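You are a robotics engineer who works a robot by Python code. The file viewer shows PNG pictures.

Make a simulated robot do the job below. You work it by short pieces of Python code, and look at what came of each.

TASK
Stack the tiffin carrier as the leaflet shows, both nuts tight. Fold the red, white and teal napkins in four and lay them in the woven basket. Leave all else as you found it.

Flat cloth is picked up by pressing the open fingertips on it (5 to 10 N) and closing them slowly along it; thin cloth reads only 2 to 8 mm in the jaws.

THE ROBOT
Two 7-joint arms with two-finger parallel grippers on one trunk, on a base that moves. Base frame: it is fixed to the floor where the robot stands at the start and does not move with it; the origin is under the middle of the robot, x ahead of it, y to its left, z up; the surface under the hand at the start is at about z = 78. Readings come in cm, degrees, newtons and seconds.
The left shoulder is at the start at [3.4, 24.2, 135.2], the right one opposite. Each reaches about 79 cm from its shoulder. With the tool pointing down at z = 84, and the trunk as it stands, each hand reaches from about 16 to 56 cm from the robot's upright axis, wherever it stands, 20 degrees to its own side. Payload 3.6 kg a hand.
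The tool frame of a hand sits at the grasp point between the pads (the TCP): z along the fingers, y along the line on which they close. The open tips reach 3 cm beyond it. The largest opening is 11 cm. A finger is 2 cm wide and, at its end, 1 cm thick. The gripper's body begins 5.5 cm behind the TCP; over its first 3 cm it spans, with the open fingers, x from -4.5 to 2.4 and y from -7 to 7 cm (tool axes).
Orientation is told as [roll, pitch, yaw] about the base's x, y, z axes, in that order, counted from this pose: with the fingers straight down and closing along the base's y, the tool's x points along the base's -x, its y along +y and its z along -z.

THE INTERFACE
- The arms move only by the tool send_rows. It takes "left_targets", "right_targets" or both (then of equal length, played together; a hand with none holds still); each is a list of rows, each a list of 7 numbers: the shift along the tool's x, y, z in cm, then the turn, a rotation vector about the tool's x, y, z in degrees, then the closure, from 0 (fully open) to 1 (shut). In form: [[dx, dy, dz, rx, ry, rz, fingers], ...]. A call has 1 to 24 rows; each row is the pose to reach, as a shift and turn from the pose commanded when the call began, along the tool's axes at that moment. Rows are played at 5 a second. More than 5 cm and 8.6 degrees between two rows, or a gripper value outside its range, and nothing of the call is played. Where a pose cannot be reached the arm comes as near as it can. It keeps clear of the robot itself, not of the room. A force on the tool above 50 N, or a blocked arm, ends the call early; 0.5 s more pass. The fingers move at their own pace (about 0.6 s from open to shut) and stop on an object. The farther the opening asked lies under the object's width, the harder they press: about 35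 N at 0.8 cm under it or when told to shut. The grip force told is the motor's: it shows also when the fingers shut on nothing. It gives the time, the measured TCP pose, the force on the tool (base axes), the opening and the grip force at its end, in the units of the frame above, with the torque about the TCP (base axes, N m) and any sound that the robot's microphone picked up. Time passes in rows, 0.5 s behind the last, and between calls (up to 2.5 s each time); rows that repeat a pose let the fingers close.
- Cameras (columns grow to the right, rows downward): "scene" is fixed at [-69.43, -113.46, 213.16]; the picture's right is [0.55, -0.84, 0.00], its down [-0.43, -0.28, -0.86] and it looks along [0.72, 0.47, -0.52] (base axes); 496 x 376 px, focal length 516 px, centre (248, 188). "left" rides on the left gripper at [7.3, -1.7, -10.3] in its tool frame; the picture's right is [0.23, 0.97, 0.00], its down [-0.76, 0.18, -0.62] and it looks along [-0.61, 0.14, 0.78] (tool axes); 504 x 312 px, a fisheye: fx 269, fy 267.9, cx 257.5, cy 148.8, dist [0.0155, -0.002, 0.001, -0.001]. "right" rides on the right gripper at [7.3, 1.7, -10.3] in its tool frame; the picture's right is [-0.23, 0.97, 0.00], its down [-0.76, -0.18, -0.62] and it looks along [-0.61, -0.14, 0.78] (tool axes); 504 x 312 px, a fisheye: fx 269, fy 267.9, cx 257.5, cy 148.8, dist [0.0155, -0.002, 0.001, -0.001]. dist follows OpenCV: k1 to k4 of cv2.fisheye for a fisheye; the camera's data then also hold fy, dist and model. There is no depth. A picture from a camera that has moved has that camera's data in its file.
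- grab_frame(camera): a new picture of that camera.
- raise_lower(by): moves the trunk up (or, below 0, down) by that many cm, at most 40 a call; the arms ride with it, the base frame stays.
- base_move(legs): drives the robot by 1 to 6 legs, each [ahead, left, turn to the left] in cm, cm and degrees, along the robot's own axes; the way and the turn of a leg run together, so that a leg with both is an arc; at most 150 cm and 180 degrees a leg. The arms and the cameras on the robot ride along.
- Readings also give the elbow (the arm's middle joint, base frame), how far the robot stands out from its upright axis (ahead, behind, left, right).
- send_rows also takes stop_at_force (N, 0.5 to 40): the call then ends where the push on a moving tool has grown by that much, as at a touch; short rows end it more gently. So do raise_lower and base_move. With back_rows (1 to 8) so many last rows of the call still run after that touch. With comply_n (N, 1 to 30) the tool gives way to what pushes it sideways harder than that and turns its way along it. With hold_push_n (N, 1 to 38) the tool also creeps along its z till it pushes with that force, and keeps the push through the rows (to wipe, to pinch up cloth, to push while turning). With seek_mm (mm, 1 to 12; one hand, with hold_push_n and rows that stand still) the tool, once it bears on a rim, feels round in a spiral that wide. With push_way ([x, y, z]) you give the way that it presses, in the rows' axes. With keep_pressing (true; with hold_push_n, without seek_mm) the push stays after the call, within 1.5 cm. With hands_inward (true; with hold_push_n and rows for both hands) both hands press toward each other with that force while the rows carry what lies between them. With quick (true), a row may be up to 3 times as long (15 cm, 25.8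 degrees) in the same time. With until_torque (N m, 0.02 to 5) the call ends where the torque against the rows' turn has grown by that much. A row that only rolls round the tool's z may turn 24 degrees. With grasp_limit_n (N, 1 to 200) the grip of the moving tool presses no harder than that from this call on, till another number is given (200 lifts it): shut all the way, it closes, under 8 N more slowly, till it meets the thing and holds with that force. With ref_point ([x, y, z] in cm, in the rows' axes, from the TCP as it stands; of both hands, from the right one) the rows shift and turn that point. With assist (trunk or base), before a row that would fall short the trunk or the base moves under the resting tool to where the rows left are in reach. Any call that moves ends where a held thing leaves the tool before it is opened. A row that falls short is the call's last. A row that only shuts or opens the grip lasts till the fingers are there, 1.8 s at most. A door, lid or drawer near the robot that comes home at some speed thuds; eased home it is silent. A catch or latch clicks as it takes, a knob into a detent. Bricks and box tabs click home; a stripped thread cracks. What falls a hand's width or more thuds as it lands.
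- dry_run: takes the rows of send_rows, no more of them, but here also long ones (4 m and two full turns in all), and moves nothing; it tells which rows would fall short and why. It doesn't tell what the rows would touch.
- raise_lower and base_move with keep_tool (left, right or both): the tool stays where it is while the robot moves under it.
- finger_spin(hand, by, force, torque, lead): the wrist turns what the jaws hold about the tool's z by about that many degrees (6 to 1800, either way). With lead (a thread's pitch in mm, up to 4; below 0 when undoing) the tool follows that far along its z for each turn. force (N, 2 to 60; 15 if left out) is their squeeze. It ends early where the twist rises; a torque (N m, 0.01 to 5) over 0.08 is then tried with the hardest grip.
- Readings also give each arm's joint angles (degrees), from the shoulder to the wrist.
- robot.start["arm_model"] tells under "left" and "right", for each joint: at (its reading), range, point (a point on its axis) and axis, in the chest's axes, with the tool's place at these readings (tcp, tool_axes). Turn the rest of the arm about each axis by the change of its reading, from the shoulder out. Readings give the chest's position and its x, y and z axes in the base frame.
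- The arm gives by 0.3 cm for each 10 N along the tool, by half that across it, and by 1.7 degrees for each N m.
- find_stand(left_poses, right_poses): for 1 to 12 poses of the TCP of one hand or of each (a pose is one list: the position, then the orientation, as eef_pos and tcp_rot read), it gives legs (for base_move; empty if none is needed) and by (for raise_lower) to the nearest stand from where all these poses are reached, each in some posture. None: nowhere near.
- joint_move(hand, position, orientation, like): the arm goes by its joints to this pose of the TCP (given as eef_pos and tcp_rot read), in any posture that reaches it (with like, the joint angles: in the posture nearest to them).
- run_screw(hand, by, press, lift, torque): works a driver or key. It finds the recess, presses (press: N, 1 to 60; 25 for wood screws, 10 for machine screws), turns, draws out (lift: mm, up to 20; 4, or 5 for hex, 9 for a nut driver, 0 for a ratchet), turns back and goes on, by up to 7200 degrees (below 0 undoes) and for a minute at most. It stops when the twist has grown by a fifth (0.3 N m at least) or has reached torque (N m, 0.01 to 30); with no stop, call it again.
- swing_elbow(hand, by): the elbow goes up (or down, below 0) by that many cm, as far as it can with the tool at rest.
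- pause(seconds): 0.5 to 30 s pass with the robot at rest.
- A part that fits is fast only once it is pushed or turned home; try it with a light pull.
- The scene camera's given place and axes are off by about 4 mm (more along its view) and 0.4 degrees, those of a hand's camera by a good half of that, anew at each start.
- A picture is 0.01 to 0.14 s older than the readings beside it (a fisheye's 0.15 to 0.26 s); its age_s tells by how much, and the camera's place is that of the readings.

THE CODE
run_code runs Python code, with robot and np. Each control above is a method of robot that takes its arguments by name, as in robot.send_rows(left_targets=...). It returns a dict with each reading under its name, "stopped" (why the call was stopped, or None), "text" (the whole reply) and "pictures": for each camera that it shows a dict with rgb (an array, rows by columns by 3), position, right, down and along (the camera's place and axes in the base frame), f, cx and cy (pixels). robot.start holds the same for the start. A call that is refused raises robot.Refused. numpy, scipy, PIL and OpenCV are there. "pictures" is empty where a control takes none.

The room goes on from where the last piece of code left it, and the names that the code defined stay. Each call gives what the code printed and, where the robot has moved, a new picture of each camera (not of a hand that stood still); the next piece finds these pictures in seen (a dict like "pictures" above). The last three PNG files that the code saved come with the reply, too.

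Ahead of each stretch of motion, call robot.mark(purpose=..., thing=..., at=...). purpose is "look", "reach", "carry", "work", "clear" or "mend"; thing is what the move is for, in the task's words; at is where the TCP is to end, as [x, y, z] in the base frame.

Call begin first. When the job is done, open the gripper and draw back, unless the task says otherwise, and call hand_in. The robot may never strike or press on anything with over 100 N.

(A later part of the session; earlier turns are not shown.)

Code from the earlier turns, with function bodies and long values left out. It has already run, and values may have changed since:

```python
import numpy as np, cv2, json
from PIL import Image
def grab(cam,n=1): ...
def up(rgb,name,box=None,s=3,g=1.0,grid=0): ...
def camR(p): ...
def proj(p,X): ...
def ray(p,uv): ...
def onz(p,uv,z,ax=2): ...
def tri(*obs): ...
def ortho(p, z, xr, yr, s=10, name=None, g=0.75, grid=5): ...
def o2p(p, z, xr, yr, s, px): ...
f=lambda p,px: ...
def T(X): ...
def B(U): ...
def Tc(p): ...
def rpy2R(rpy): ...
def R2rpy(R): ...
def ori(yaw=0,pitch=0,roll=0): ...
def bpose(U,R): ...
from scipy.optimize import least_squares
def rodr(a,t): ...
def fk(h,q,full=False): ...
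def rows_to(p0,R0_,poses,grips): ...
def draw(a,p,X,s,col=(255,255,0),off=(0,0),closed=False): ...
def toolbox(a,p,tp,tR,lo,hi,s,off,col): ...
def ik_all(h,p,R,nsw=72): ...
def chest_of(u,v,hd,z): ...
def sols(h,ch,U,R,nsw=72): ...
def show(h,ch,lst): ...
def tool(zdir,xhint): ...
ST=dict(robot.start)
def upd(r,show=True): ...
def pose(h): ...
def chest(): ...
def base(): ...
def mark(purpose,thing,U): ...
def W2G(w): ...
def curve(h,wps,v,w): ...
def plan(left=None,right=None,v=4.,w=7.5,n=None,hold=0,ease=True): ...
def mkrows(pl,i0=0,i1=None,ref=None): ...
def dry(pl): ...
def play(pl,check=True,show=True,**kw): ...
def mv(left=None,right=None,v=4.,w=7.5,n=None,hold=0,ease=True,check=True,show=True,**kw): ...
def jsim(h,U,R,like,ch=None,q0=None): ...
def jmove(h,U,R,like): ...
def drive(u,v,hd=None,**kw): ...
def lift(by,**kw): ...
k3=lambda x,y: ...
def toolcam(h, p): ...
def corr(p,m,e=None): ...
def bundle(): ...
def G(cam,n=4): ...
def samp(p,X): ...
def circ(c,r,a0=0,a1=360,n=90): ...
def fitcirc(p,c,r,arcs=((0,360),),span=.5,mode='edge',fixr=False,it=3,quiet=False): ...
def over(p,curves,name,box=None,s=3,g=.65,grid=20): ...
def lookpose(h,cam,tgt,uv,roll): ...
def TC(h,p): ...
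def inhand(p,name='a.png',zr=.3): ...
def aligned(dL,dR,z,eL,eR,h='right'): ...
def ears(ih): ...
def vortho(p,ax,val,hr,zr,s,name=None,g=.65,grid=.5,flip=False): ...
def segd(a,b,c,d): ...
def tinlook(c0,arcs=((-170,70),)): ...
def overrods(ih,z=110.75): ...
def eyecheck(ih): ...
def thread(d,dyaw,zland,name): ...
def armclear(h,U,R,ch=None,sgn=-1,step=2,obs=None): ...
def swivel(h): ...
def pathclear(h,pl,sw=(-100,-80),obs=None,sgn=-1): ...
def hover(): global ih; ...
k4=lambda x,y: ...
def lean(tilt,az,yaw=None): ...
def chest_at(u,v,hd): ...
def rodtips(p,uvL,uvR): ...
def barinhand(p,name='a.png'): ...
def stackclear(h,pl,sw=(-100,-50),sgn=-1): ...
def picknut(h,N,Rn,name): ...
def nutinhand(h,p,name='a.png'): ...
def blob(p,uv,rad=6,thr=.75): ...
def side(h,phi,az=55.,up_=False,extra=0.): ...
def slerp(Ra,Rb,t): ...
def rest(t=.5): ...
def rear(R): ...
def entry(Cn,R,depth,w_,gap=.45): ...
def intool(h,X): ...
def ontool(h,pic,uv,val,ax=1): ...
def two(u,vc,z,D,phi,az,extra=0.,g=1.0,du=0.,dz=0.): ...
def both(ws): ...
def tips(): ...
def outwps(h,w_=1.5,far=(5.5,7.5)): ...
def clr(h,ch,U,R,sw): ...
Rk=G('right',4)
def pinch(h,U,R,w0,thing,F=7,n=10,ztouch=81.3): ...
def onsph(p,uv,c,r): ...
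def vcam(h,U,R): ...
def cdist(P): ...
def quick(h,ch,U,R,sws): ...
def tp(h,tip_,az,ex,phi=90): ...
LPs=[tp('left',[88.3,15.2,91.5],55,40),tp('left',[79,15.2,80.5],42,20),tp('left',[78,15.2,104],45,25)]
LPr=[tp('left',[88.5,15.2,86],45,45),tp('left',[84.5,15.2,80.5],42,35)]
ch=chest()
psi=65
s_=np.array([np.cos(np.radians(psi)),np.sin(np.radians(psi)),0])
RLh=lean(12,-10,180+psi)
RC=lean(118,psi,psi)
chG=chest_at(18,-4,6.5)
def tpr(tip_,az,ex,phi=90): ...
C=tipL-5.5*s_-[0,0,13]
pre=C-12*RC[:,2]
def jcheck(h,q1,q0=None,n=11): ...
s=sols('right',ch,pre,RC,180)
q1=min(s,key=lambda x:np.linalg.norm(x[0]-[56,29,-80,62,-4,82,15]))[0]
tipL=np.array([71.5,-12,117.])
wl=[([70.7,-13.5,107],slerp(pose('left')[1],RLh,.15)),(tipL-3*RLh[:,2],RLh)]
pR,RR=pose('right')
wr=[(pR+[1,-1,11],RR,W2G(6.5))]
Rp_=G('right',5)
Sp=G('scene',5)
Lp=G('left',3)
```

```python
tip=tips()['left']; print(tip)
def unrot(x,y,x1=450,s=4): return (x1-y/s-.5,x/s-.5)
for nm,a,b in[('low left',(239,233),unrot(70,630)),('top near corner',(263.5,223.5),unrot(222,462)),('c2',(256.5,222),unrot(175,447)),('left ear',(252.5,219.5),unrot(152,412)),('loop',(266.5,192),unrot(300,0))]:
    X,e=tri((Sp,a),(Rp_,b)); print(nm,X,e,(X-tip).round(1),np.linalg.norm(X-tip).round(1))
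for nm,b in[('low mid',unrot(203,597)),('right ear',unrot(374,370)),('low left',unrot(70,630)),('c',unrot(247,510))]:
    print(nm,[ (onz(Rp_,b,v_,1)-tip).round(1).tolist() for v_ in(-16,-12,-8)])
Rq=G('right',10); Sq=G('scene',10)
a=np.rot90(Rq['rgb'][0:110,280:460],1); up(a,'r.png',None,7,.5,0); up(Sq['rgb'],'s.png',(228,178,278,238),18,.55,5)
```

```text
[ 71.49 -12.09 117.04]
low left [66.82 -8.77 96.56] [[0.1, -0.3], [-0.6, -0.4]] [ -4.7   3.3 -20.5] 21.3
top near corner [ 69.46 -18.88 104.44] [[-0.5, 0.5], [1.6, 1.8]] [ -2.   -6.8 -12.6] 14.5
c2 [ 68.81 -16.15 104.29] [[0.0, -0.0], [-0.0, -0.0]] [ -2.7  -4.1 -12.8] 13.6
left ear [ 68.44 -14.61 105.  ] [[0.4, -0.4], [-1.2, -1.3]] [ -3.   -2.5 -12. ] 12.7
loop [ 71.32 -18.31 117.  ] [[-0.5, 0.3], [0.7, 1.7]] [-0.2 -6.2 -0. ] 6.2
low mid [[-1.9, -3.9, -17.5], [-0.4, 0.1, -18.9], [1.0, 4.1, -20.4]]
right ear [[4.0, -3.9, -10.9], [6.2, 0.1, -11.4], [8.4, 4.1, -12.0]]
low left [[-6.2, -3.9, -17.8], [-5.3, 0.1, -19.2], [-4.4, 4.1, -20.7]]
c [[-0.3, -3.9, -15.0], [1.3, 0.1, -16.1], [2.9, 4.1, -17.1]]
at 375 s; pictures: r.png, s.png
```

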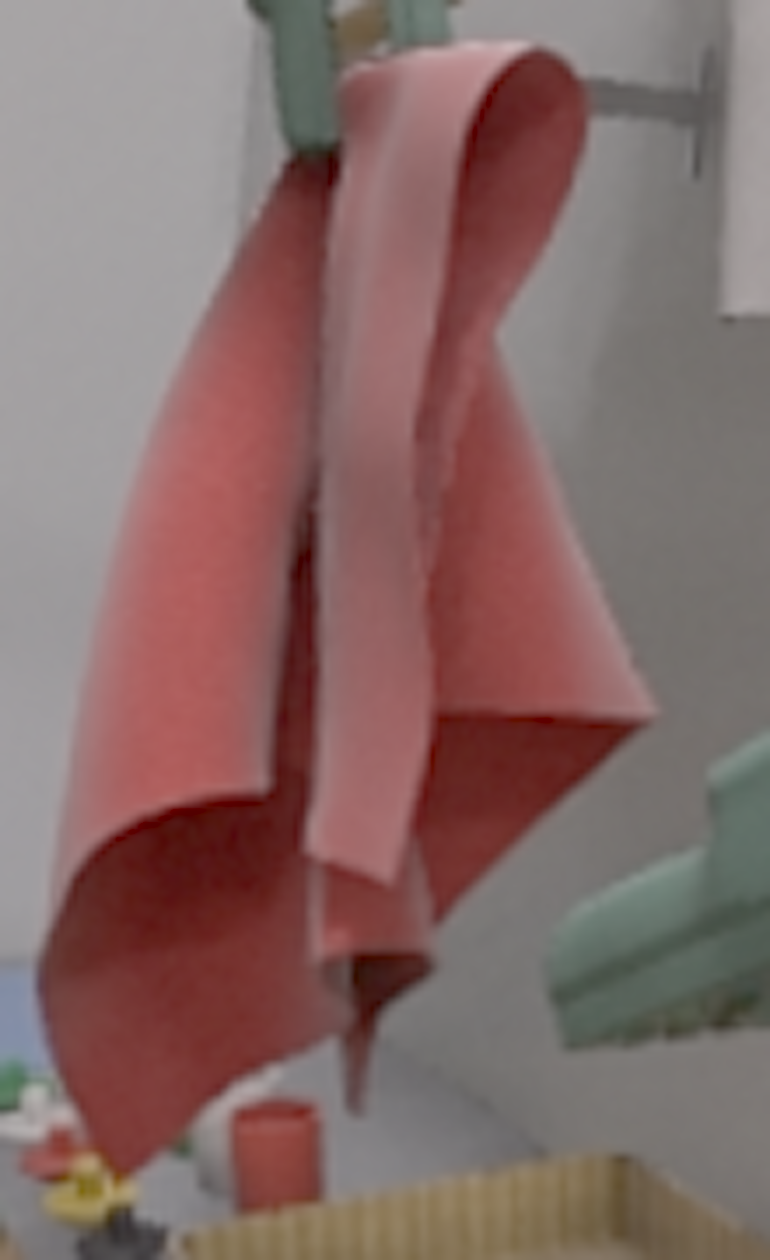

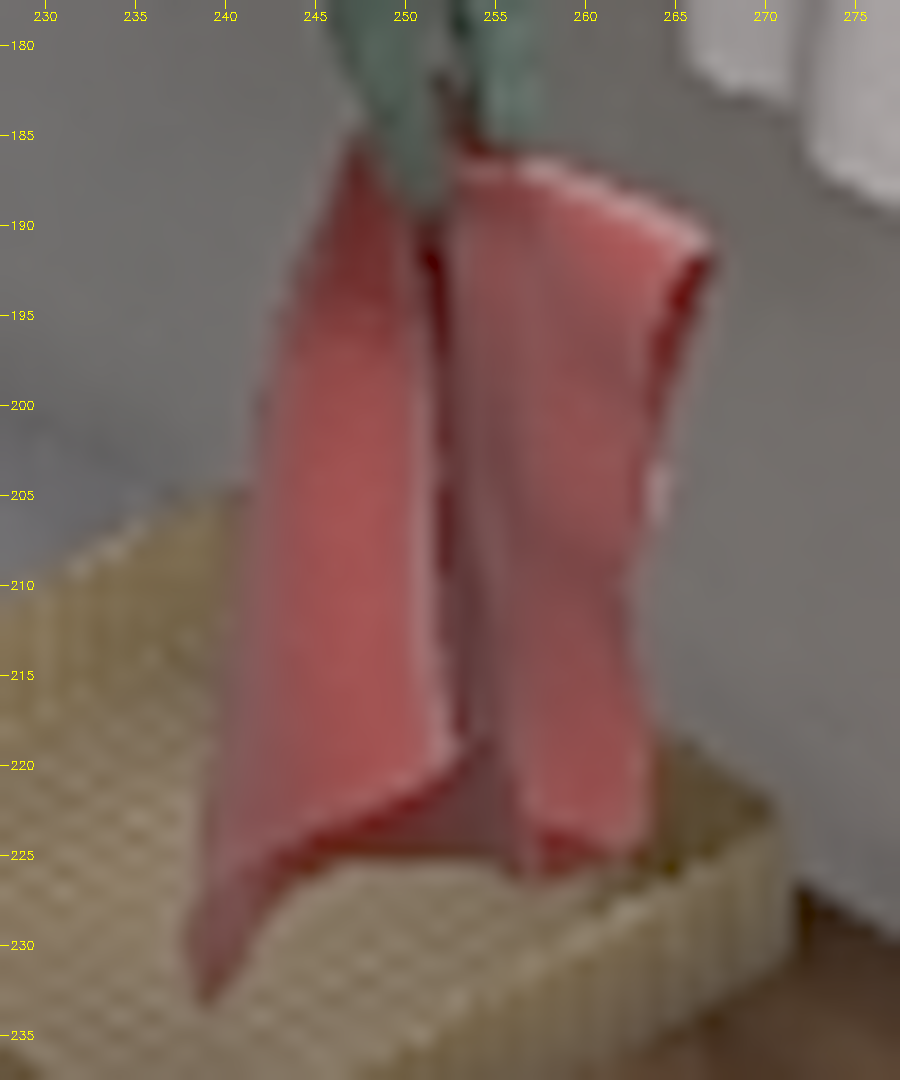

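```python
C=np.array([69.7,-18.9,104.6]); psi=76; RC=lean(118,psi,psi); pre=C-10*RC[:,2]+[0,0,.8]; print(pre)
s=sols('right',chest(),pre,RC,180); q1=min(s,key=lambda x:np.linalg.norm(x[0]-[60,29,-80,55,-10,85,30]))[0]; print(q1.round(),clr('right',chest(),pre,RC,(-100,-50))); jcheck('right',q1)
```

```text
[ 67.56 -27.47 100.71]
[ 62.  28. -78.  57. -11.  89.  29.] 56(20.6,m51)
 tcp [ 66. -38. 104.] z [-0.    0.91 -0.42] min z 100.3 max u 70.5 carrier 21.2
 tcp [ 71. -38. 101.] z [ 0.22  0.83 -0.51] min z 96.4 max u 73.5 carrier 23.4
 tcp [ 75. -40.  97.] z [ 0.45  0.68 -0.58] min z 92.9 max u 77.1 carrier 23.7
 tcp [ 79. -42.  95.] z [ 0.66  0.48 -0.58] min z 91.0 max u 81.8 carrier 25.3
 tcp [ 82. -44.  95.] z [ 0.83  0.3  -0.47] min z 91.2 max u 85.2 carrier 26.3
 tcp [ 84. -45.  97.] z [ 0.94  0.2  -0.28] min z 90.3 max u 87.0 carrier 27.3
 tcp [ 84. -44.  99.] z [ 0.98  0.21 -0.03] min z 89.9 max u 87.9 carrier 27.7
 tcp [ 83. -40. 101.] z [0.92 0.34 0.2 ] min z 89.2 max u 86.9 carrier 26.7
 tcp [ 79. -36. 103.] z [0.76 0.53 0.37] min z 88.6 max u 83.6 carrier 23.0
 tcp [ 74. -31. 102.] z [0.51 0.73 0.45] min z 87.7 max u 78.1 carrier 18.9
 tcp [ 68. -27. 101.] z [0.21 0.86 0.47] min z 86.2 max u 73.4 carrier 13.9
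at 375 s; pictures: none, as the robot has not moved
```

```python
print('towel corner',tri((Rk,(113,46)),(Sp,(338,226))), [onz(Rk,(113,46),u_,0).round(1) for u_ in(80,82)],[onz(Sp,(402,252),u_,0).round(1) for u_ in(80,82)])
ch=chest(); q0=np.array(ST['right_joint angles'])
body=np.array([[x,y,z] for x in(-2.4,2.4) for y in(-7,0,7) for z in(-5.5,-11)]+[[-4.5,0,z] for z in(-6,-11)]+[[9.5,y,z] for y in(-3,3) for z in(-8.5,-13)]+[[x,y,3] for y in(-4.5,4.5) for x in(-1,1)])
top=[]
for t in np.linspace(0,1,21):
    p,Rr,P,A=fk('right',q0+(q1-q0)*t,True); Bp=ch[1]@p+ch[0]+body@(ch[1]@Rr).T; m=(Bp[:,0]>77)&(Bp[:,1]<-38); top.append(Bp[m,2].max() if m.any() else 0)
print(np.round(top,1))
```

```text
towel corner (array([ 82.55, -41.64, 108.99]), [[-9.1, 2.8], [-1.8, -0.6]]) [array([ 80. , -42.1, 108.9]), array([ 82. , -41.2, 109.1])] [array([ 80. , -68.5, 113.9]), array([ 82. , -67.5, 112.3])]
[  0.    0.    0.    0.    0.  105.  104.2 103.8 103.8 104.  104.4 104.8 105.2 103.7 104.3 102.5 101.1 101.4   0.    0.    0. ]
at 375 s; pictures: none, as the robot has not moved
```

```python
mark('mend','red napkin',pre)
r=jmove('right',pre,RC,q1); rest()
Rr_=G('right',6);Sr=G('scene',4)
up(Rr_['rgb'],'r.png',(130,0,390,220),4,.5,10);up(Sr['rgb'],'s.png',(215,165,325,275),9,.6,10)
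```

```text
Traceback (most recent call last):
  File "code121", line 2, in <module>
    r=jmove('right',pre,RC,q1); rest()
  File "code11", line 77, in jmove
    b=bpose(U,R); return upd(robot.joint_move(hand=h,position=[float(x) for x in b[:3]],orientation=[float(x) for x in b[3:]],like=[float(x) for x in like]))
                             ~~~~~~~~~~~~~~~~^^^^^^^^^^^^^^^^^^^^^^^^^^^^^^^^^^^^^^^^^^^^^^^^^^^^^^^^^^^^^^^^^^^^^^^^^^^^^^^^^^^^^^^^^^^^^^^^^^^^^^^^^^^^^^^
Refused: it found no way there; nothing moved
at 375 s; pictures: scene
```

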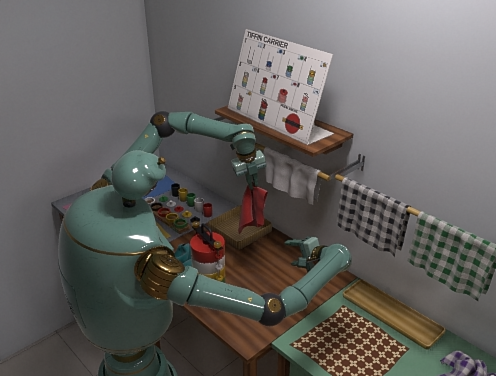

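```python
def wristpath(h,q1,via=np.zeros(3),n=40,q0=None):
    """rows that follow the wrist joints' straight way while the TCP keeps near its own straight line"""
    ch=chest(); q0=np.array(ST[h+'_joint angles'],float) if q0 is None else q0
    F=lambda q:(lambda p,R:(ch[1]@p+ch[0],ch[1]@R))(*fk(h,q))
    a,Ra_=F(q0); b,_=F(q1); p0,R0_=pose(h); out=[]; x=q0[:4].copy(); Q=[]
    for t in np.linspace(0,1,n+1)[1:]:
        qi=q0+(q1-q0)*t; tgt=a+(b-a)*t+via*np.sin(np.pi*t)
        x=least_squares(lambda x:np.r_[F(np.r_[x,qi[4:]])[0]-tgt,.03*(x-qi[:4])],x).x
        q=np.r_[x,qi[4:]]; p,R=F(q); out.append((p+(p0-a)*(1-t),R)); Q.append(q)
    return out,np.array(Q)
o,Q=wristpath('right',q1,np.array([7,-6,-1.]),n=24)
print(Q[2::3].round()); print([np.round(x[0]).tolist() for x in o[2::3]])
wr=[(U,R,W2G(6.5)) for U,R in o]; wr[-1]=(pre,RC,W2G(6.5))
pl=plan(right=wr,v=4,w=7.8,ease=True); print(len(pl['right']),dry(pl))
print([round(float(quick('right',chest(),U,R,(-60,-80))[1]),1) for U,R,g in pl['right']])
```

```text
[[ 68.  41. -49.  74. 138. -88.  45.]
 [ 66.  45. -53.  85. 117. -63.  42.]
 [ 63.  48. -58.  92.  95. -37.  40.]
 [ 60.  49. -63.  94.  74. -12.  38.]
 [ 58.  46. -68.  90.  53.  13.  36.]
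 [ 57.  42. -72.  82.  31.  38.  33.]
 [ 59.  36. -76.  70.  10.  64.  31.]
 [ 62.  28. -78.  57. -11.  89.  29.]]
[[69.0, -39.0, 103.0], [71.0, -39.0, 103.0], [73.0, -39.0, 102.0], [74.0, -39.0, 101.0], [74.0, -37.0, 101.0], [72.0, -34.0, 101.0], [70.0, -31.0, 101.0], [68.0, -27.0, 101.0]]
20 every row is in reach
[27.8, 28.3, 28.7, 28.9, 29.2, 28.5, 27.4, 26.3, 25.4, 24.6, 23.9, 23.4, 23.1, 22.9, 22.8, 22.7, 22.5, 22.1, 21.5, 21.2]
at 375 s; pictures: scene
```

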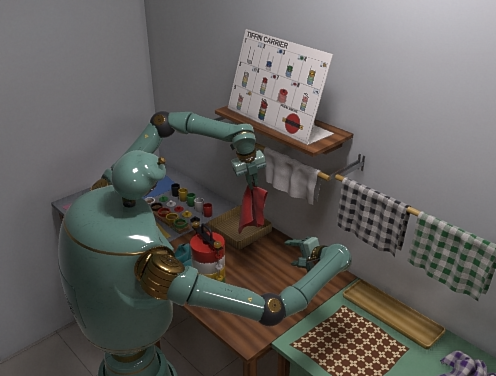

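```python
mark('mend','red napkin',pre)
r=play(pl,check=False); rest()
Rr_=G('right',6);Sr=G('scene',4)
up(Rr_['rgb'],'r.png',(130,0,390,220),4,.5,10);up(Sr['rgb'],'s.png',(215,165,325,275),9,.6,10)
```

```text
t=379.6 stopped=None
 l p[ 70.88 -11.98 119.97] rpy[  11.5    3.1 -114.9] F[ 0.4 -0.  -0.4] M[-0.02  0.03 -0.01] w0.95 g34 q[ 140   12 -122   77  -82   92  102] e[ 52  13 140]
 r p[ 67.54 -27.54 100.7 ] rpy[-179.9  -62.1 -104.4] F[ 0.8  0.7 -0.2] M[ 0.12 -0.11  0.13] w6.58 g0 q[  40    3   -4   58  156 -106  -58] e[ 35 -38  95]
 {"right joints allow a turn about the tool's z of": [230.0, -150.0]}
at 380 s; pictures: scene, right, r.png, s.png
```

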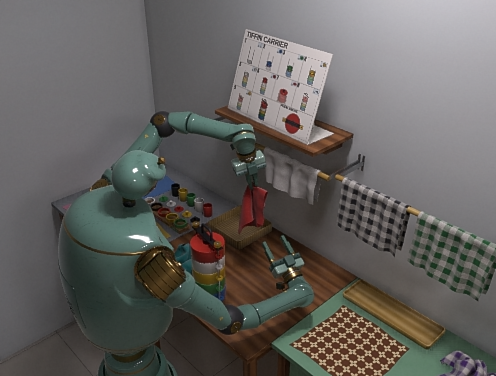

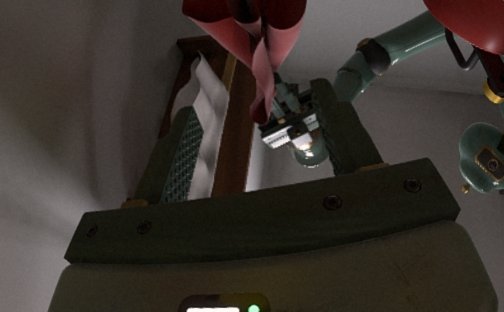

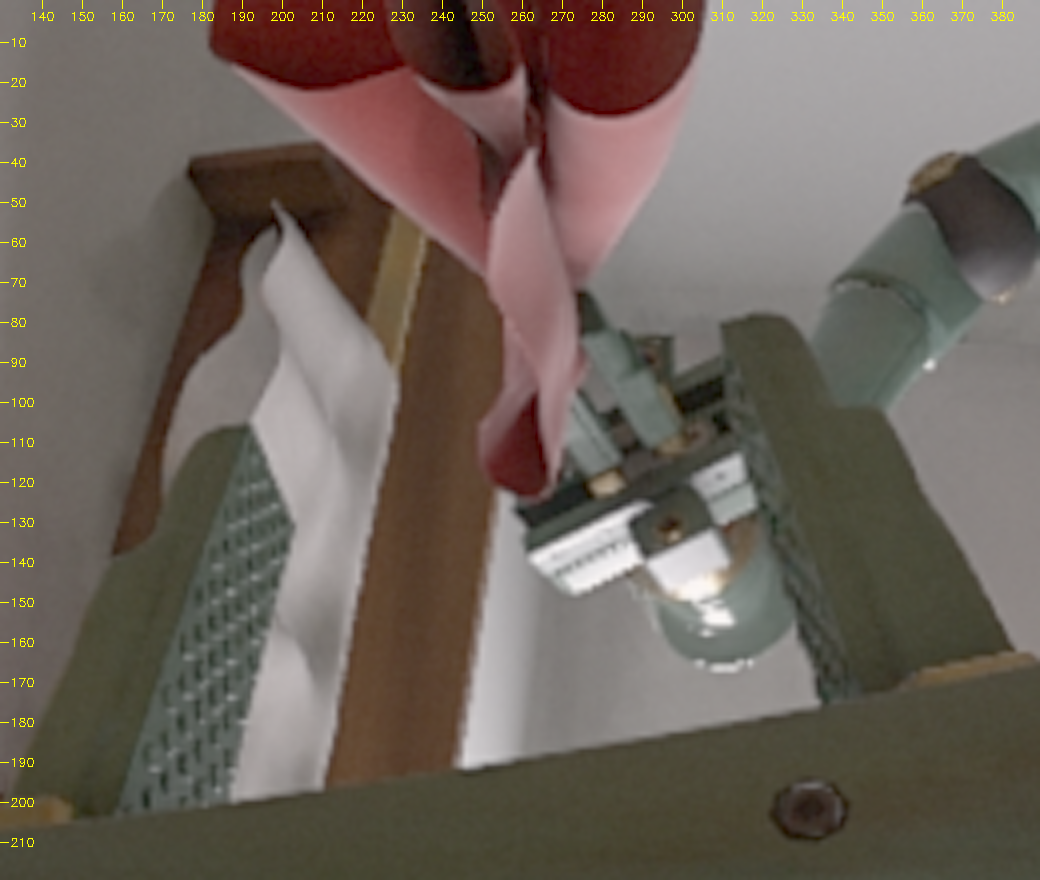

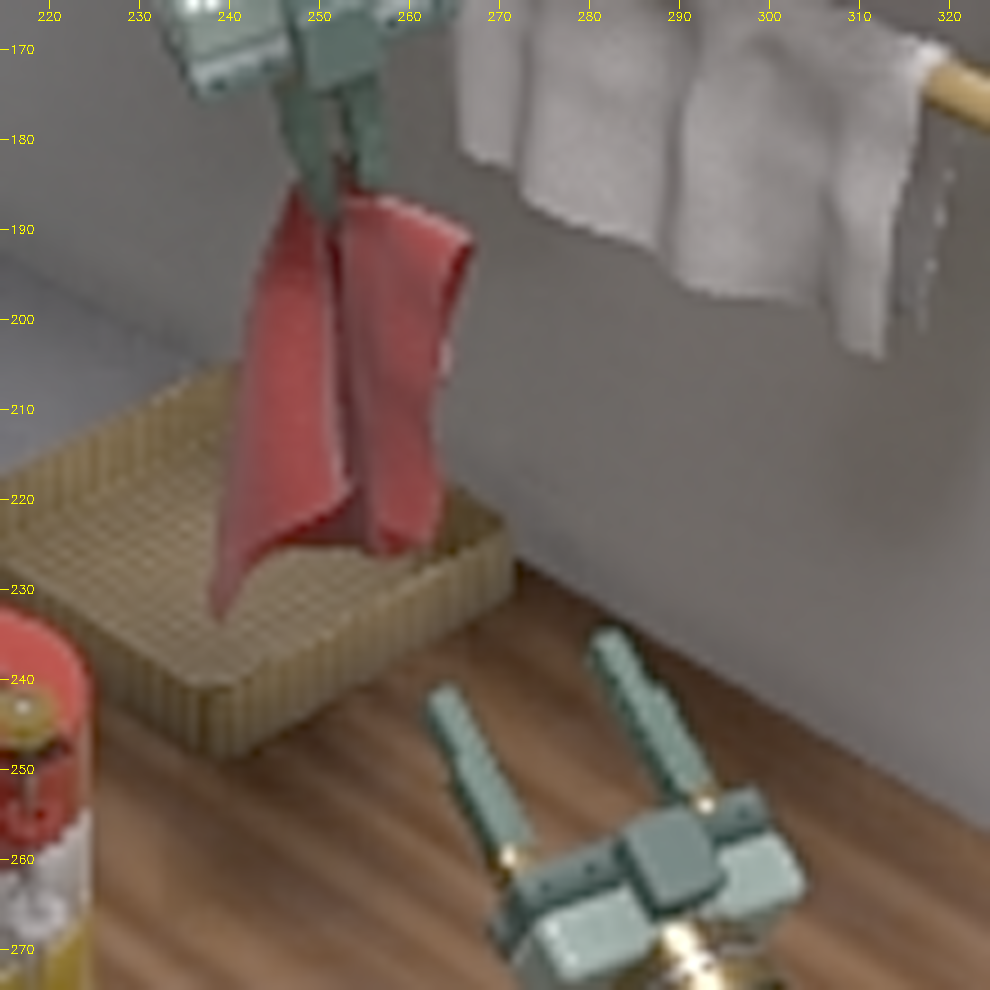

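```python
for nm,X in[('corner',[69.46,-18.88,104.44]),('c2',[68.81,-16.15,104.29]),('loop',[71.32,-18.31,117]),('left ear',[68.44,-14.61,105]),('low left',[66.82,-8.77,96.56])]:
    print(nm,proj(Rr_,np.array(X)).round(1))
un7=lambda x,y:(460-y/7-.5,x/7-.5)
for nm,a in[('corner',un7(392,883)),('second a',un7(432,965)),('second b',un7(312,958)),('second mid',un7(380,953)),('right ear',un7(655,713)),('low mid',un7(357,1113)),('kink',un7(495,333))]:
    print(nm,[ (v_,proj(Rr_,onz(Rq,a,v_,1)).round().tolist(),onz(Rq,a,v_,1).round(1).tolist()) for v_ in(-19,-17,-15,-13)])
Rs_=G('right',12); up(Rs_['rgb'],'r.png',(215,0,305,135),9,.5,5)
```

```text
corner [254.8  54.7]
c2 [266.8  28.8]
loop [262.8 123.5]
left ear [274.5  22.7]
low left [283.5 -93.6]
corner [(-19, [257.0, 54.0], [69.3, -19.0, 104.2]), (-17, [249.0, 32.0], [70.0, -17.0, 103.8]), (-15, [243.0, 13.0], [70.8, -15.0, 103.3]), (-13, [237.0, -4.0], [71.6, -13.0, 102.9])]
second a [(-19, [244.0, 42.0], [69.9, -19.0, 102.8]), (-17, [236.0, 19.0], [70.7, -17.0, 102.3]), (-15, [229.0, -1.0], [71.6, -15.0, 101.8]), (-13, [222.0, -18.0], [72.4, -13.0, 101.2])]
second b [(-19, [272.0, 44.0], [67.9, -19.0, 103.2]), (-17, [265.0, 21.0], [68.6, -17.0, 102.7]), (-15, [258.0, 1.0], [69.3, -15.0, 102.2]), (-13, [252.0, -17.0], [69.9, -13.0, 101.7])]
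second mid [(-19, [257.0, 44.0], [69.0, -19.0, 103.2]), (-17, [249.0, 21.0], [69.8, -17.0, 102.6]), (-15, [242.0, 1.0], [70.5, -15.0, 102.1]), (-13, [236.0, -16.0], [71.3, -13.0, 101.6])]
right ear [(-19, [212.0, 75.0], [73.8, -19.0, 106.6]), (-17, [204.0, 57.0], [74.9, -17.0, 106.4]), (-15, [198.0, 41.0], [76.0, -15.0, 106.1]), (-13, [192.0, 26.0], [77.1, -13.0, 105.8])]
low mid [(-19, [255.0, 17.0], [68.6, -19.0, 100.6]), (-17, [247.0, -8.0], [69.3, -17.0, 99.9]), (-15, [239.0, -30.0], [70.0, -15.0, 99.2]), (-13, [232.0, -48.0], [70.7, -13.0, 98.5])]
kink [(-19, [260.0, 110.0], [70.7, -19.0, 112.6]), (-17, [255.0, 94.0], [71.6, -17.0, 112.8]), (-15, [250.0, 81.0], [72.4, -15.0, 113.0]), (-13, [245.0, 68.0], [73.3, -13.0, 113.1])]
at 380 s; pictures: r.png
```

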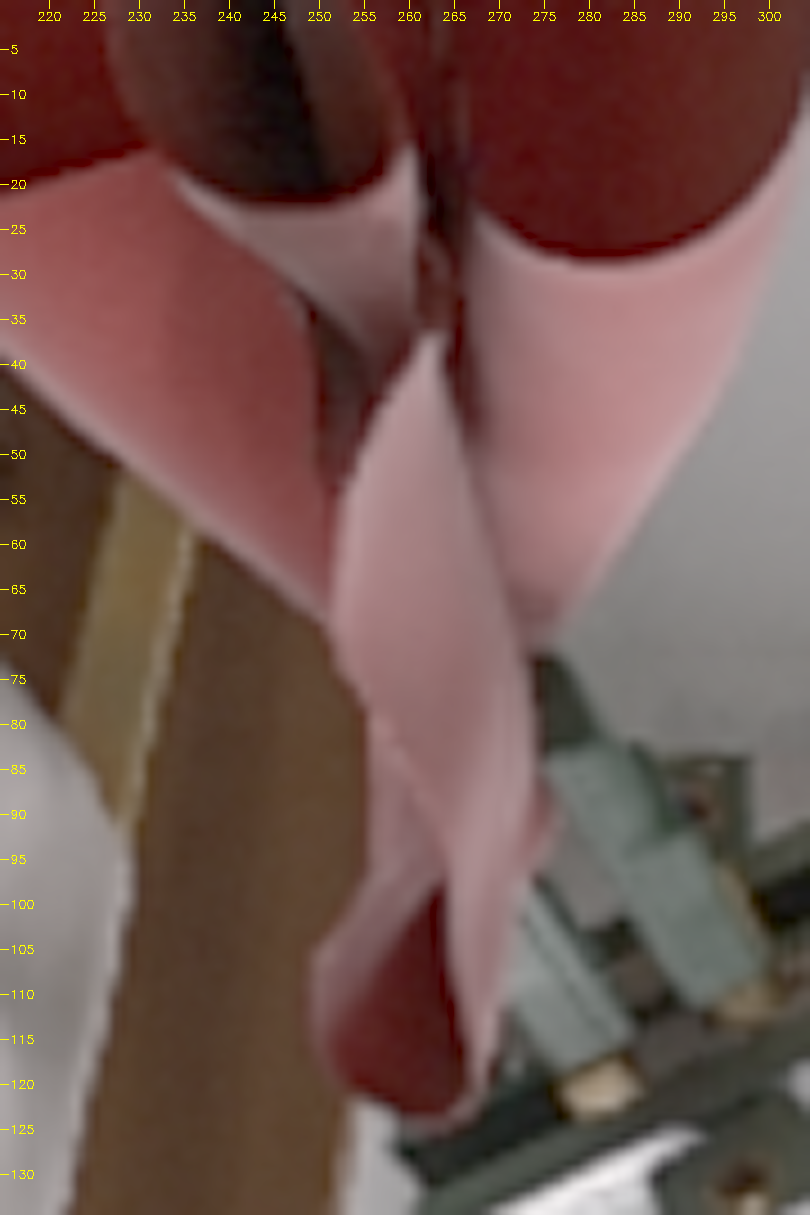

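```python
def match(pa,ptsa,pb,curveb):
    cb_=np.array(curveb,float); t=np.linspace(0,len(cb_)-1,200); cb_=np.c_[np.interp(t,np.arange(len(cb_)),cb_[:,0]),np.interp(t,np.arange(len(cb_)),cb_[:,1])]
    for a in ptsa:
        rs=[tri((pa,a),(pb,b)) for b in cb_]; e=[np.abs(r_[1]).sum() for r_ in rs]; i=int(np.argmin(e)); print(np.round(a,1),rs[i][0],round(e[i],1),cb_[i].round())
print('left layer hem'); match(Sq,[(266.5,191),(264,195),(262.8,200),(262.5,210),(263.5,217),(263.3,224.5)],Rs_,[(262,124),(266,117),(264,98),(258,83),(252,72),(251.5,63),(254,52)])
print('right layer hem'); match(Sq,[(267.3,192),(266,197),(264.5,203)],Rs_,[(258,123),(252,118),(250,110),(256,101),(263,92)])
print('by Rq'); match(Rq,[un7(*p) for p in[(530,45),(470,130),(440,300),(412,450),(432,700),(392,883)]],Rs_,[(262,124),(266,117),(264,98),(258,83),(252,72),(251.5,63),(254,52)])
match(Rq,[un7(*p) for p in[(588,120),(540,240),(470,350),(430,460)]],Rs_,[(258,123),(252,118),(250,110),(256,101),(263,92),(268,85)])
```

```text
left layer hem
[266.5 191. ] [ 71.55 -18.23 117.38] 0.9 [262. 124.]
[264 195] [ 70.81 -17.83 115.86] 0.0 [266. 115.]
[262.8 200. ] [ 70.6  -17.48 113.69] 0.0 [265. 103.]
[262.5 210. ] [ 70.87 -17.13 109.09] 0.0 [253.  74.]
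[263.5 217. ] [ 70.34 -18.21 106.8 ] 0.0 [252.  68.]
[263.3 224.5] [ 69.51 -18.97 104.25] 0.0 [254.  54.]
right layer hem
[267.3 192. ] [ 72.07 -18.21 116.74] 0.0 [256. 122.]
[266 197] [ 72.1  -17.59 114.35] 0.0 [252. 107.]
[264.5 203. ] [ 71.08 -17.89 112.38] 0.0 [257.  99.]
by Rq
[453.1  75.2] [ 71.39 -17.83 117.43] 0.0 [263. 122.]
[440.9  66.6] [ 71.2  -16.2  116.26] 0.0 [265. 105.]
[416.6  62.4] [ 72.94 -11.15 113.89] 0.0 [252.  60.]
[395.2  58.4] [ 71.87 -12.82 110.94] 0.0 [254.  54.]
[359.5  61.2] [ 68.98 -21.25 107.29] 0.0 [264. 100.]
[333.4  55.5] [ 69.41 -18.8  104.18] 1.9 [254.  52.]
[442.4  83.5] [ 72.35 -18.13 116.25] 0.0 [253. 119.]
[425.2  76.6] [ 72.02 -17.44 114.32] 0.0 [253. 105.]
[409.5  66.6] [ 70.92 -17.52 112.45] 0.0 [259.  97.]
[393.8  60.9] [ 70.1  -18.1  110.68] 0.0 [263.  92.]
at 380 s; pictures: none, as the robot has not moved
```

```python
RC=lean(116,85,85); f=RC[:,2]
w2=np.array([71.2,-17.7,112.8])
pl=plan(right=[(w2-7*f,RC,W2G(5)),(w2,RC,W2G(4.4))],v=2.2,w=5); print(len(pl['right']),dry(pl))
mark('mend','red napkin',w2)
r=play(pl,check=False)
Rt1=G('right',1)
r=mv(right=[(None,None,W2G(1.3))],n=4,hold=1,check=False,show=False)
r=mv(right=[([70.7,-17.9,108.3],RC)],v=.8,check=False); rest()
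Rt_=G('right',6);St_=G('scene',4)
up(Rt1['rgb'],'l.png',(130,0,390,220),4,.5,10);up(Rt_['rgb'],'r.png',(130,0,390,220),4,.5,10);up(St_['rgb'],'s.png',(225,175,295,245),14,.6,10)
```

```text
9 every row is in reach
t=382.3 stopped=None
 l p[ 70.87 -11.98 119.98] rpy[  11.5    3.1 -114.9] F[ 0.3  0.1 -0.3] M[-0.02  0.04 -0.01] w0.95 g33 q[ 140   12 -122   76  -82   92  102] e[ 52  13 140]
 r p[ 71.26 -17.64 112.84] rpy[179.2 -63.8 -94.3] F[ 0.2  0.3 -0.3] M[ 0.11 -0.06  0.08] w4.38 g0 q[ 52  -8  -6  60 143 -98 -47] e[ 41 -33 100]
 {"right joints allow a turn about the tool's z of": [230.0, -140.0]}
t=386.3 stopped=None
 l p[ 70.87 -11.96 119.99] rpy[  11.5    3.1 -114.9] F[ 0.3 -0.  -0.4] M[ 0.    0.03 -0.01] w0.95 g33 q[ 140   12 -122   76  -82   92  102] e[ 52  13 140]
 r p[ 70.66 -17.93 108.3 ] rpy[179.6 -64.1 -94.7] F[ 0.5  0.5 -0.3] M[ 0.11 -0.07  0.1 ] w1.28 g0 q[  50   -8   -5   56  146 -103  -51] e[ 40 -33  99]
 {"right joints allow a turn about the tool's z of": [230.0, -130.0]}
at 387 s; pictures: scene, right, l.png, r.png, s.png
```

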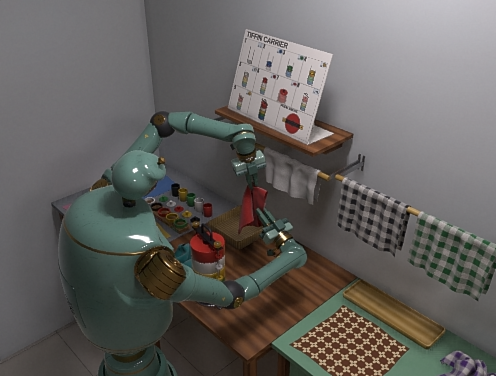

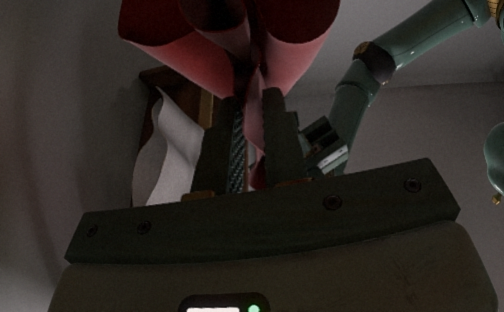

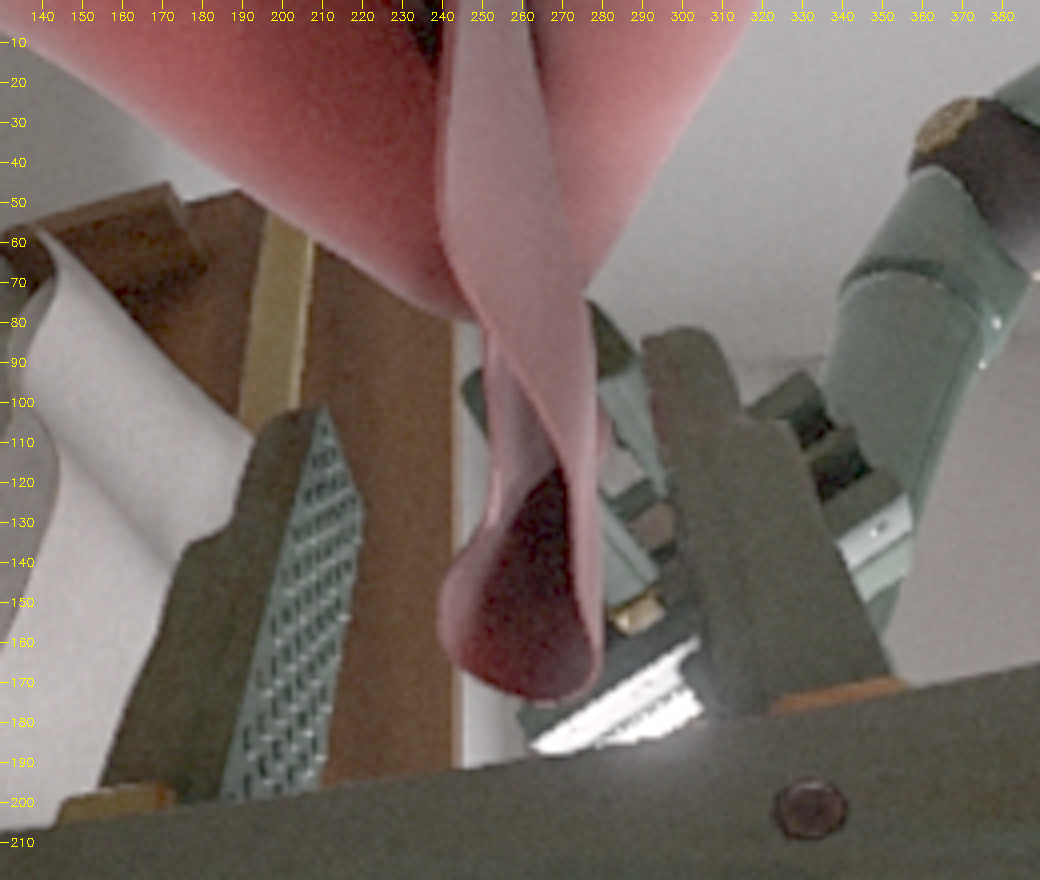

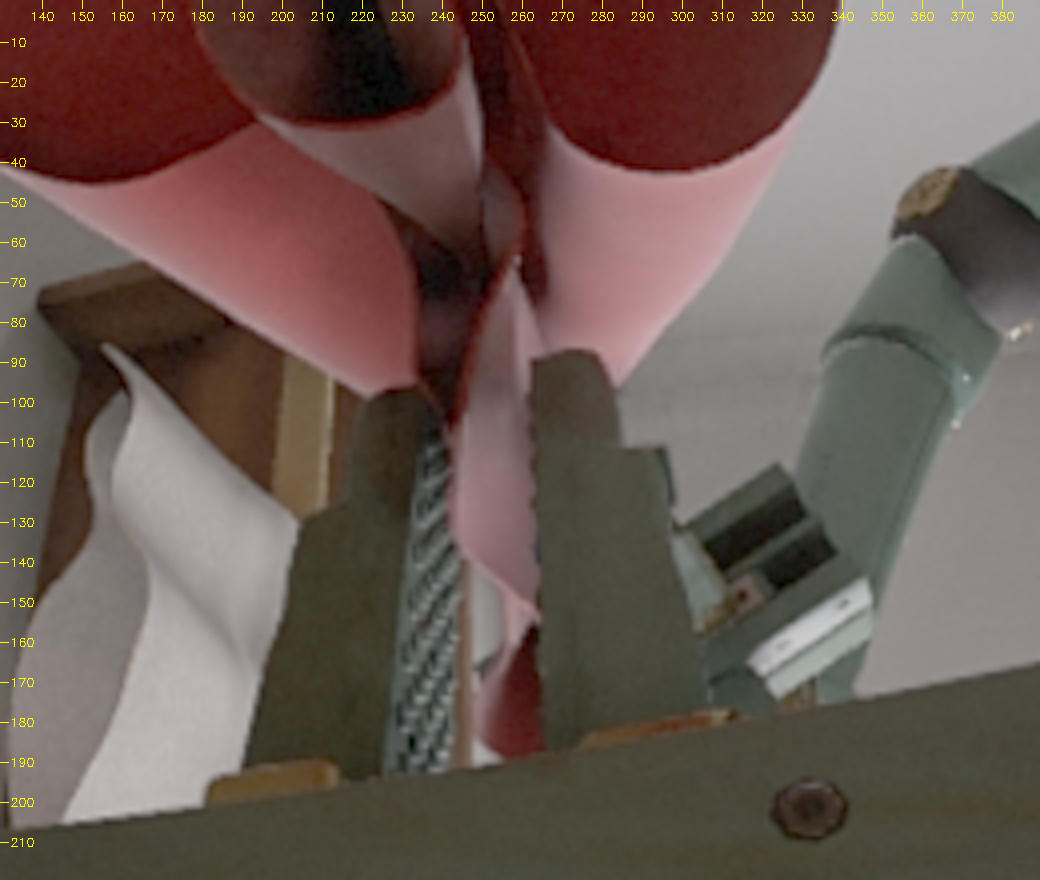

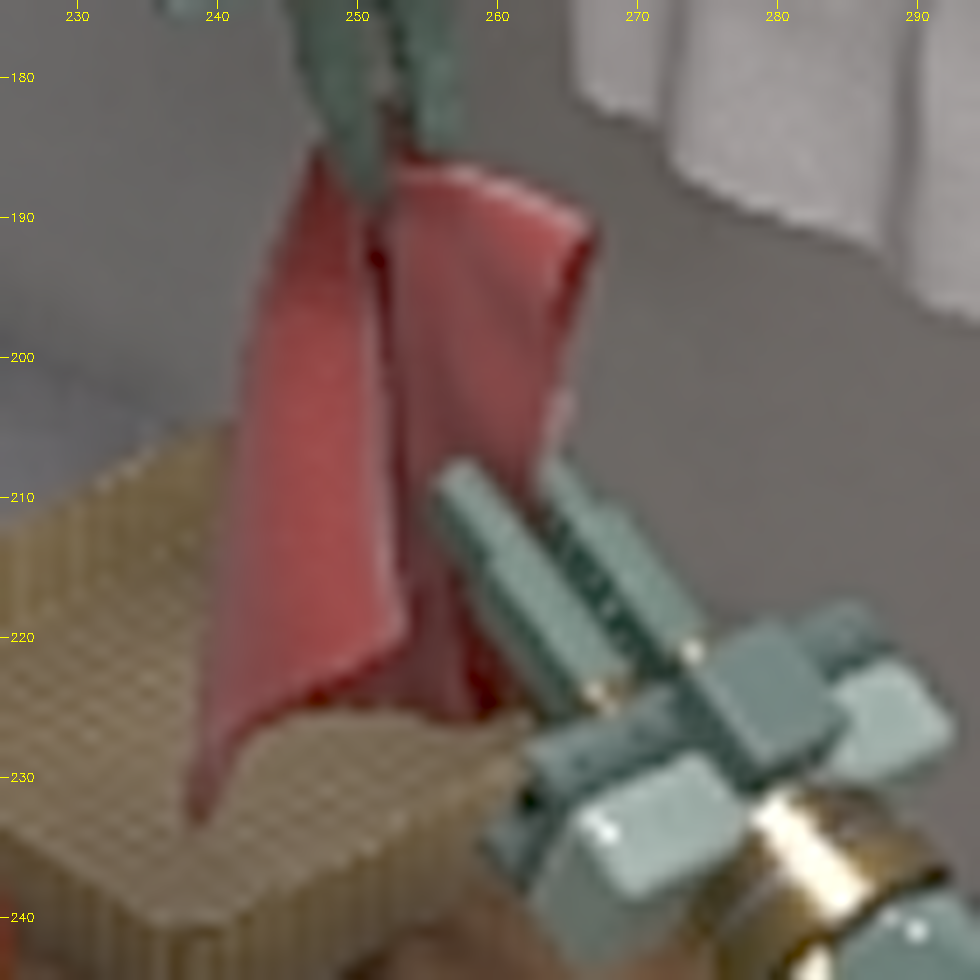

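```python
Rt_=G('right',24)
a=np.asarray(Rt_['rgb']).astype(np.float32)
up(a*1.6,'r.png',(215,20,290,165),9,.6,5)
b=a[20:165,215:290]; rr_=(b[...,0]-b[...,1])/(b[...,0]+b[...,1]+4); im=np.clip((rr_-.05)/.6,0,1)*255
lum=np.clip(b[...,0]/b[...,0].max(),0,1)**.8*255
Image.fromarray(np.hstack([cv2.resize(x,None,fx=7,fy=7,interpolation=cv2.INTER_CUBIC) for x in(im,lum)]).clip(0,255).astype(np.uint8)).save('l.png')
```

```text
at 387 s; pictures: r.png, l.png
```

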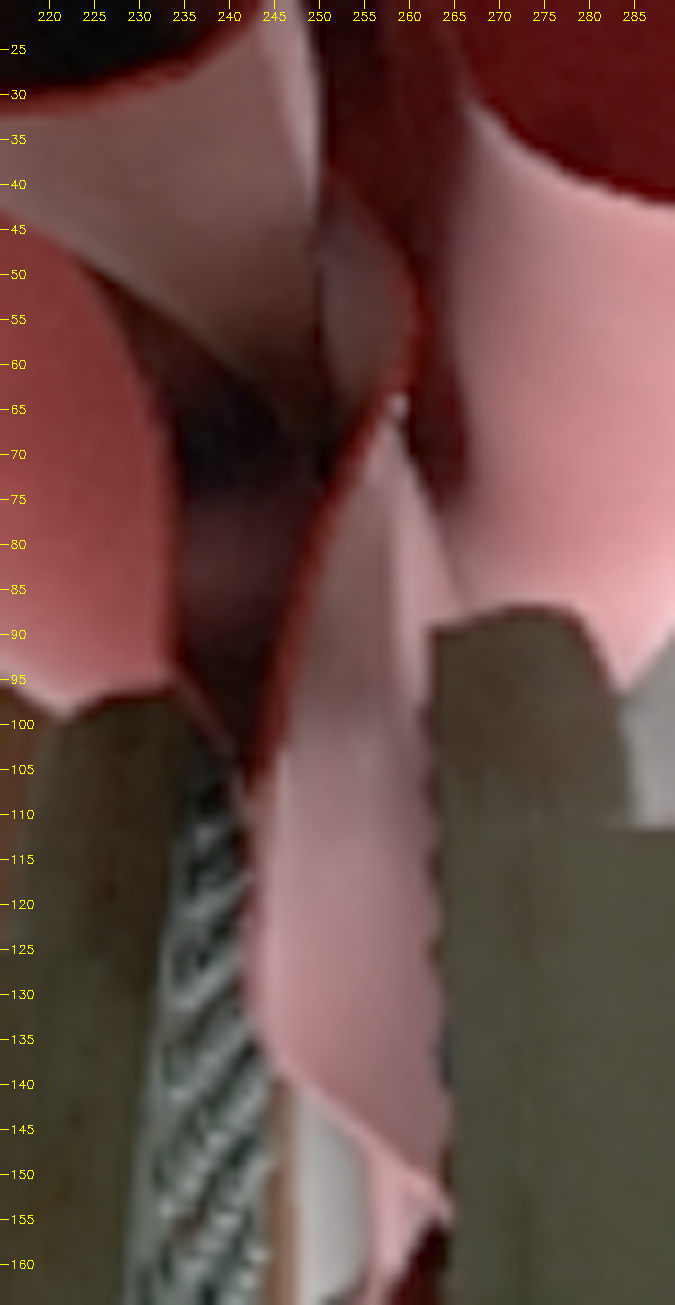

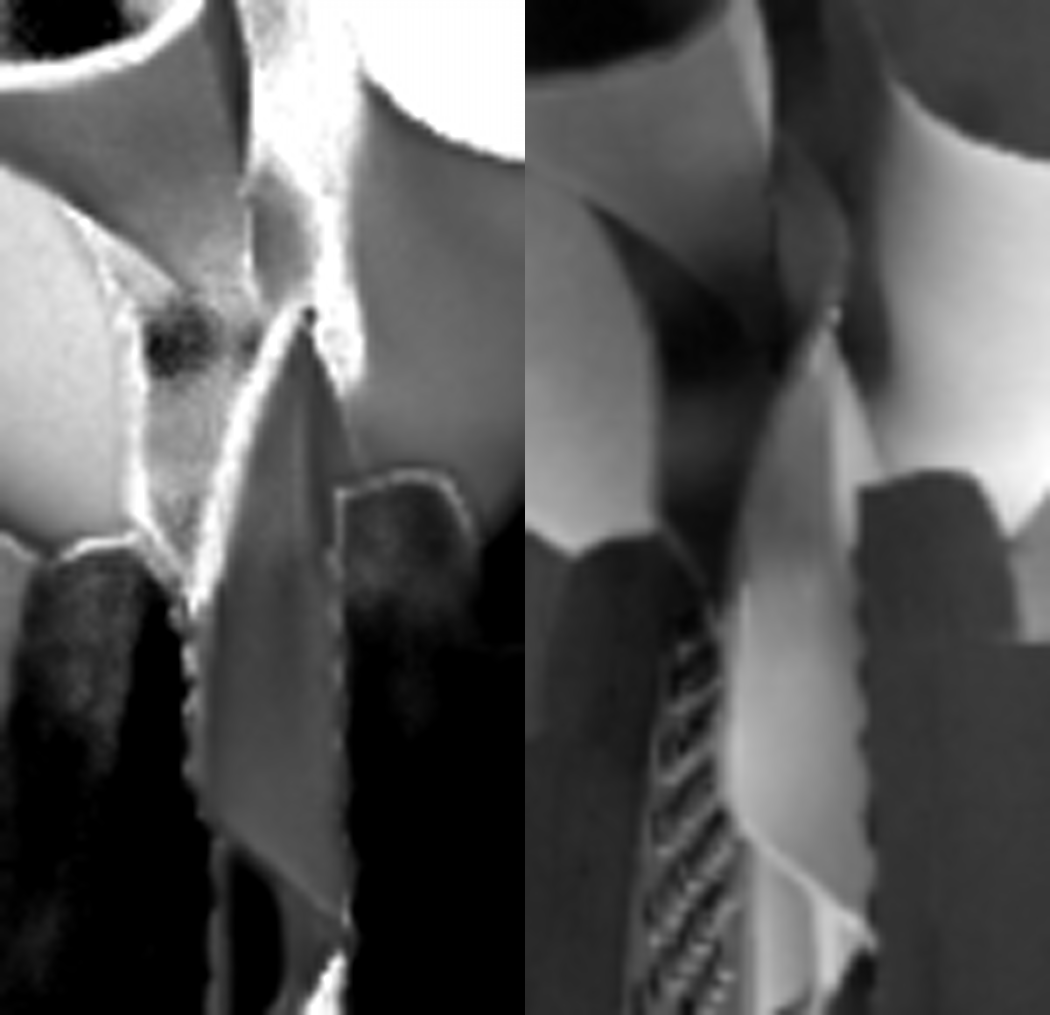

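```python
r=mv(right=[([70.7,-17.5,108.3],RC,1.0)],n=3,hold=2,check=False); rest()
Ru=G('right',12);Su=G('scene',6)
up(np.asarray(Ru['rgb'])*1.4,'r.png',(150,0,350,200),5,.6,10);up(Su['rgb'],'s.png',(225,175,295,245),14,.6,10)
```

```text
t=387.9 stopped=None
 l p[ 70.87 -11.97 119.98] rpy[  11.5    3.1 -114.9] F[ 0.2 -0.1 -0.4] M[0.01 0.03 0.  ] w0.95 g33 q[ 140   12 -122   76  -82   92  102] e[ 52  13 140]
 r p[ 70.74 -17.53 108.32] rpy[-179.9  -63.7  -95.2] F[ 0.3  0.5 -0.2] M[ 0.12 -0.06  0.09] w0.22 g36 q[  50   -8   -5   55  146 -103  -52] e[ 40 -33  99]
 {"right joints allow a turn about the tool's z of": [230.0, -130.0]}
at 389 s; pictures: scene, right, r.png, s.png
```

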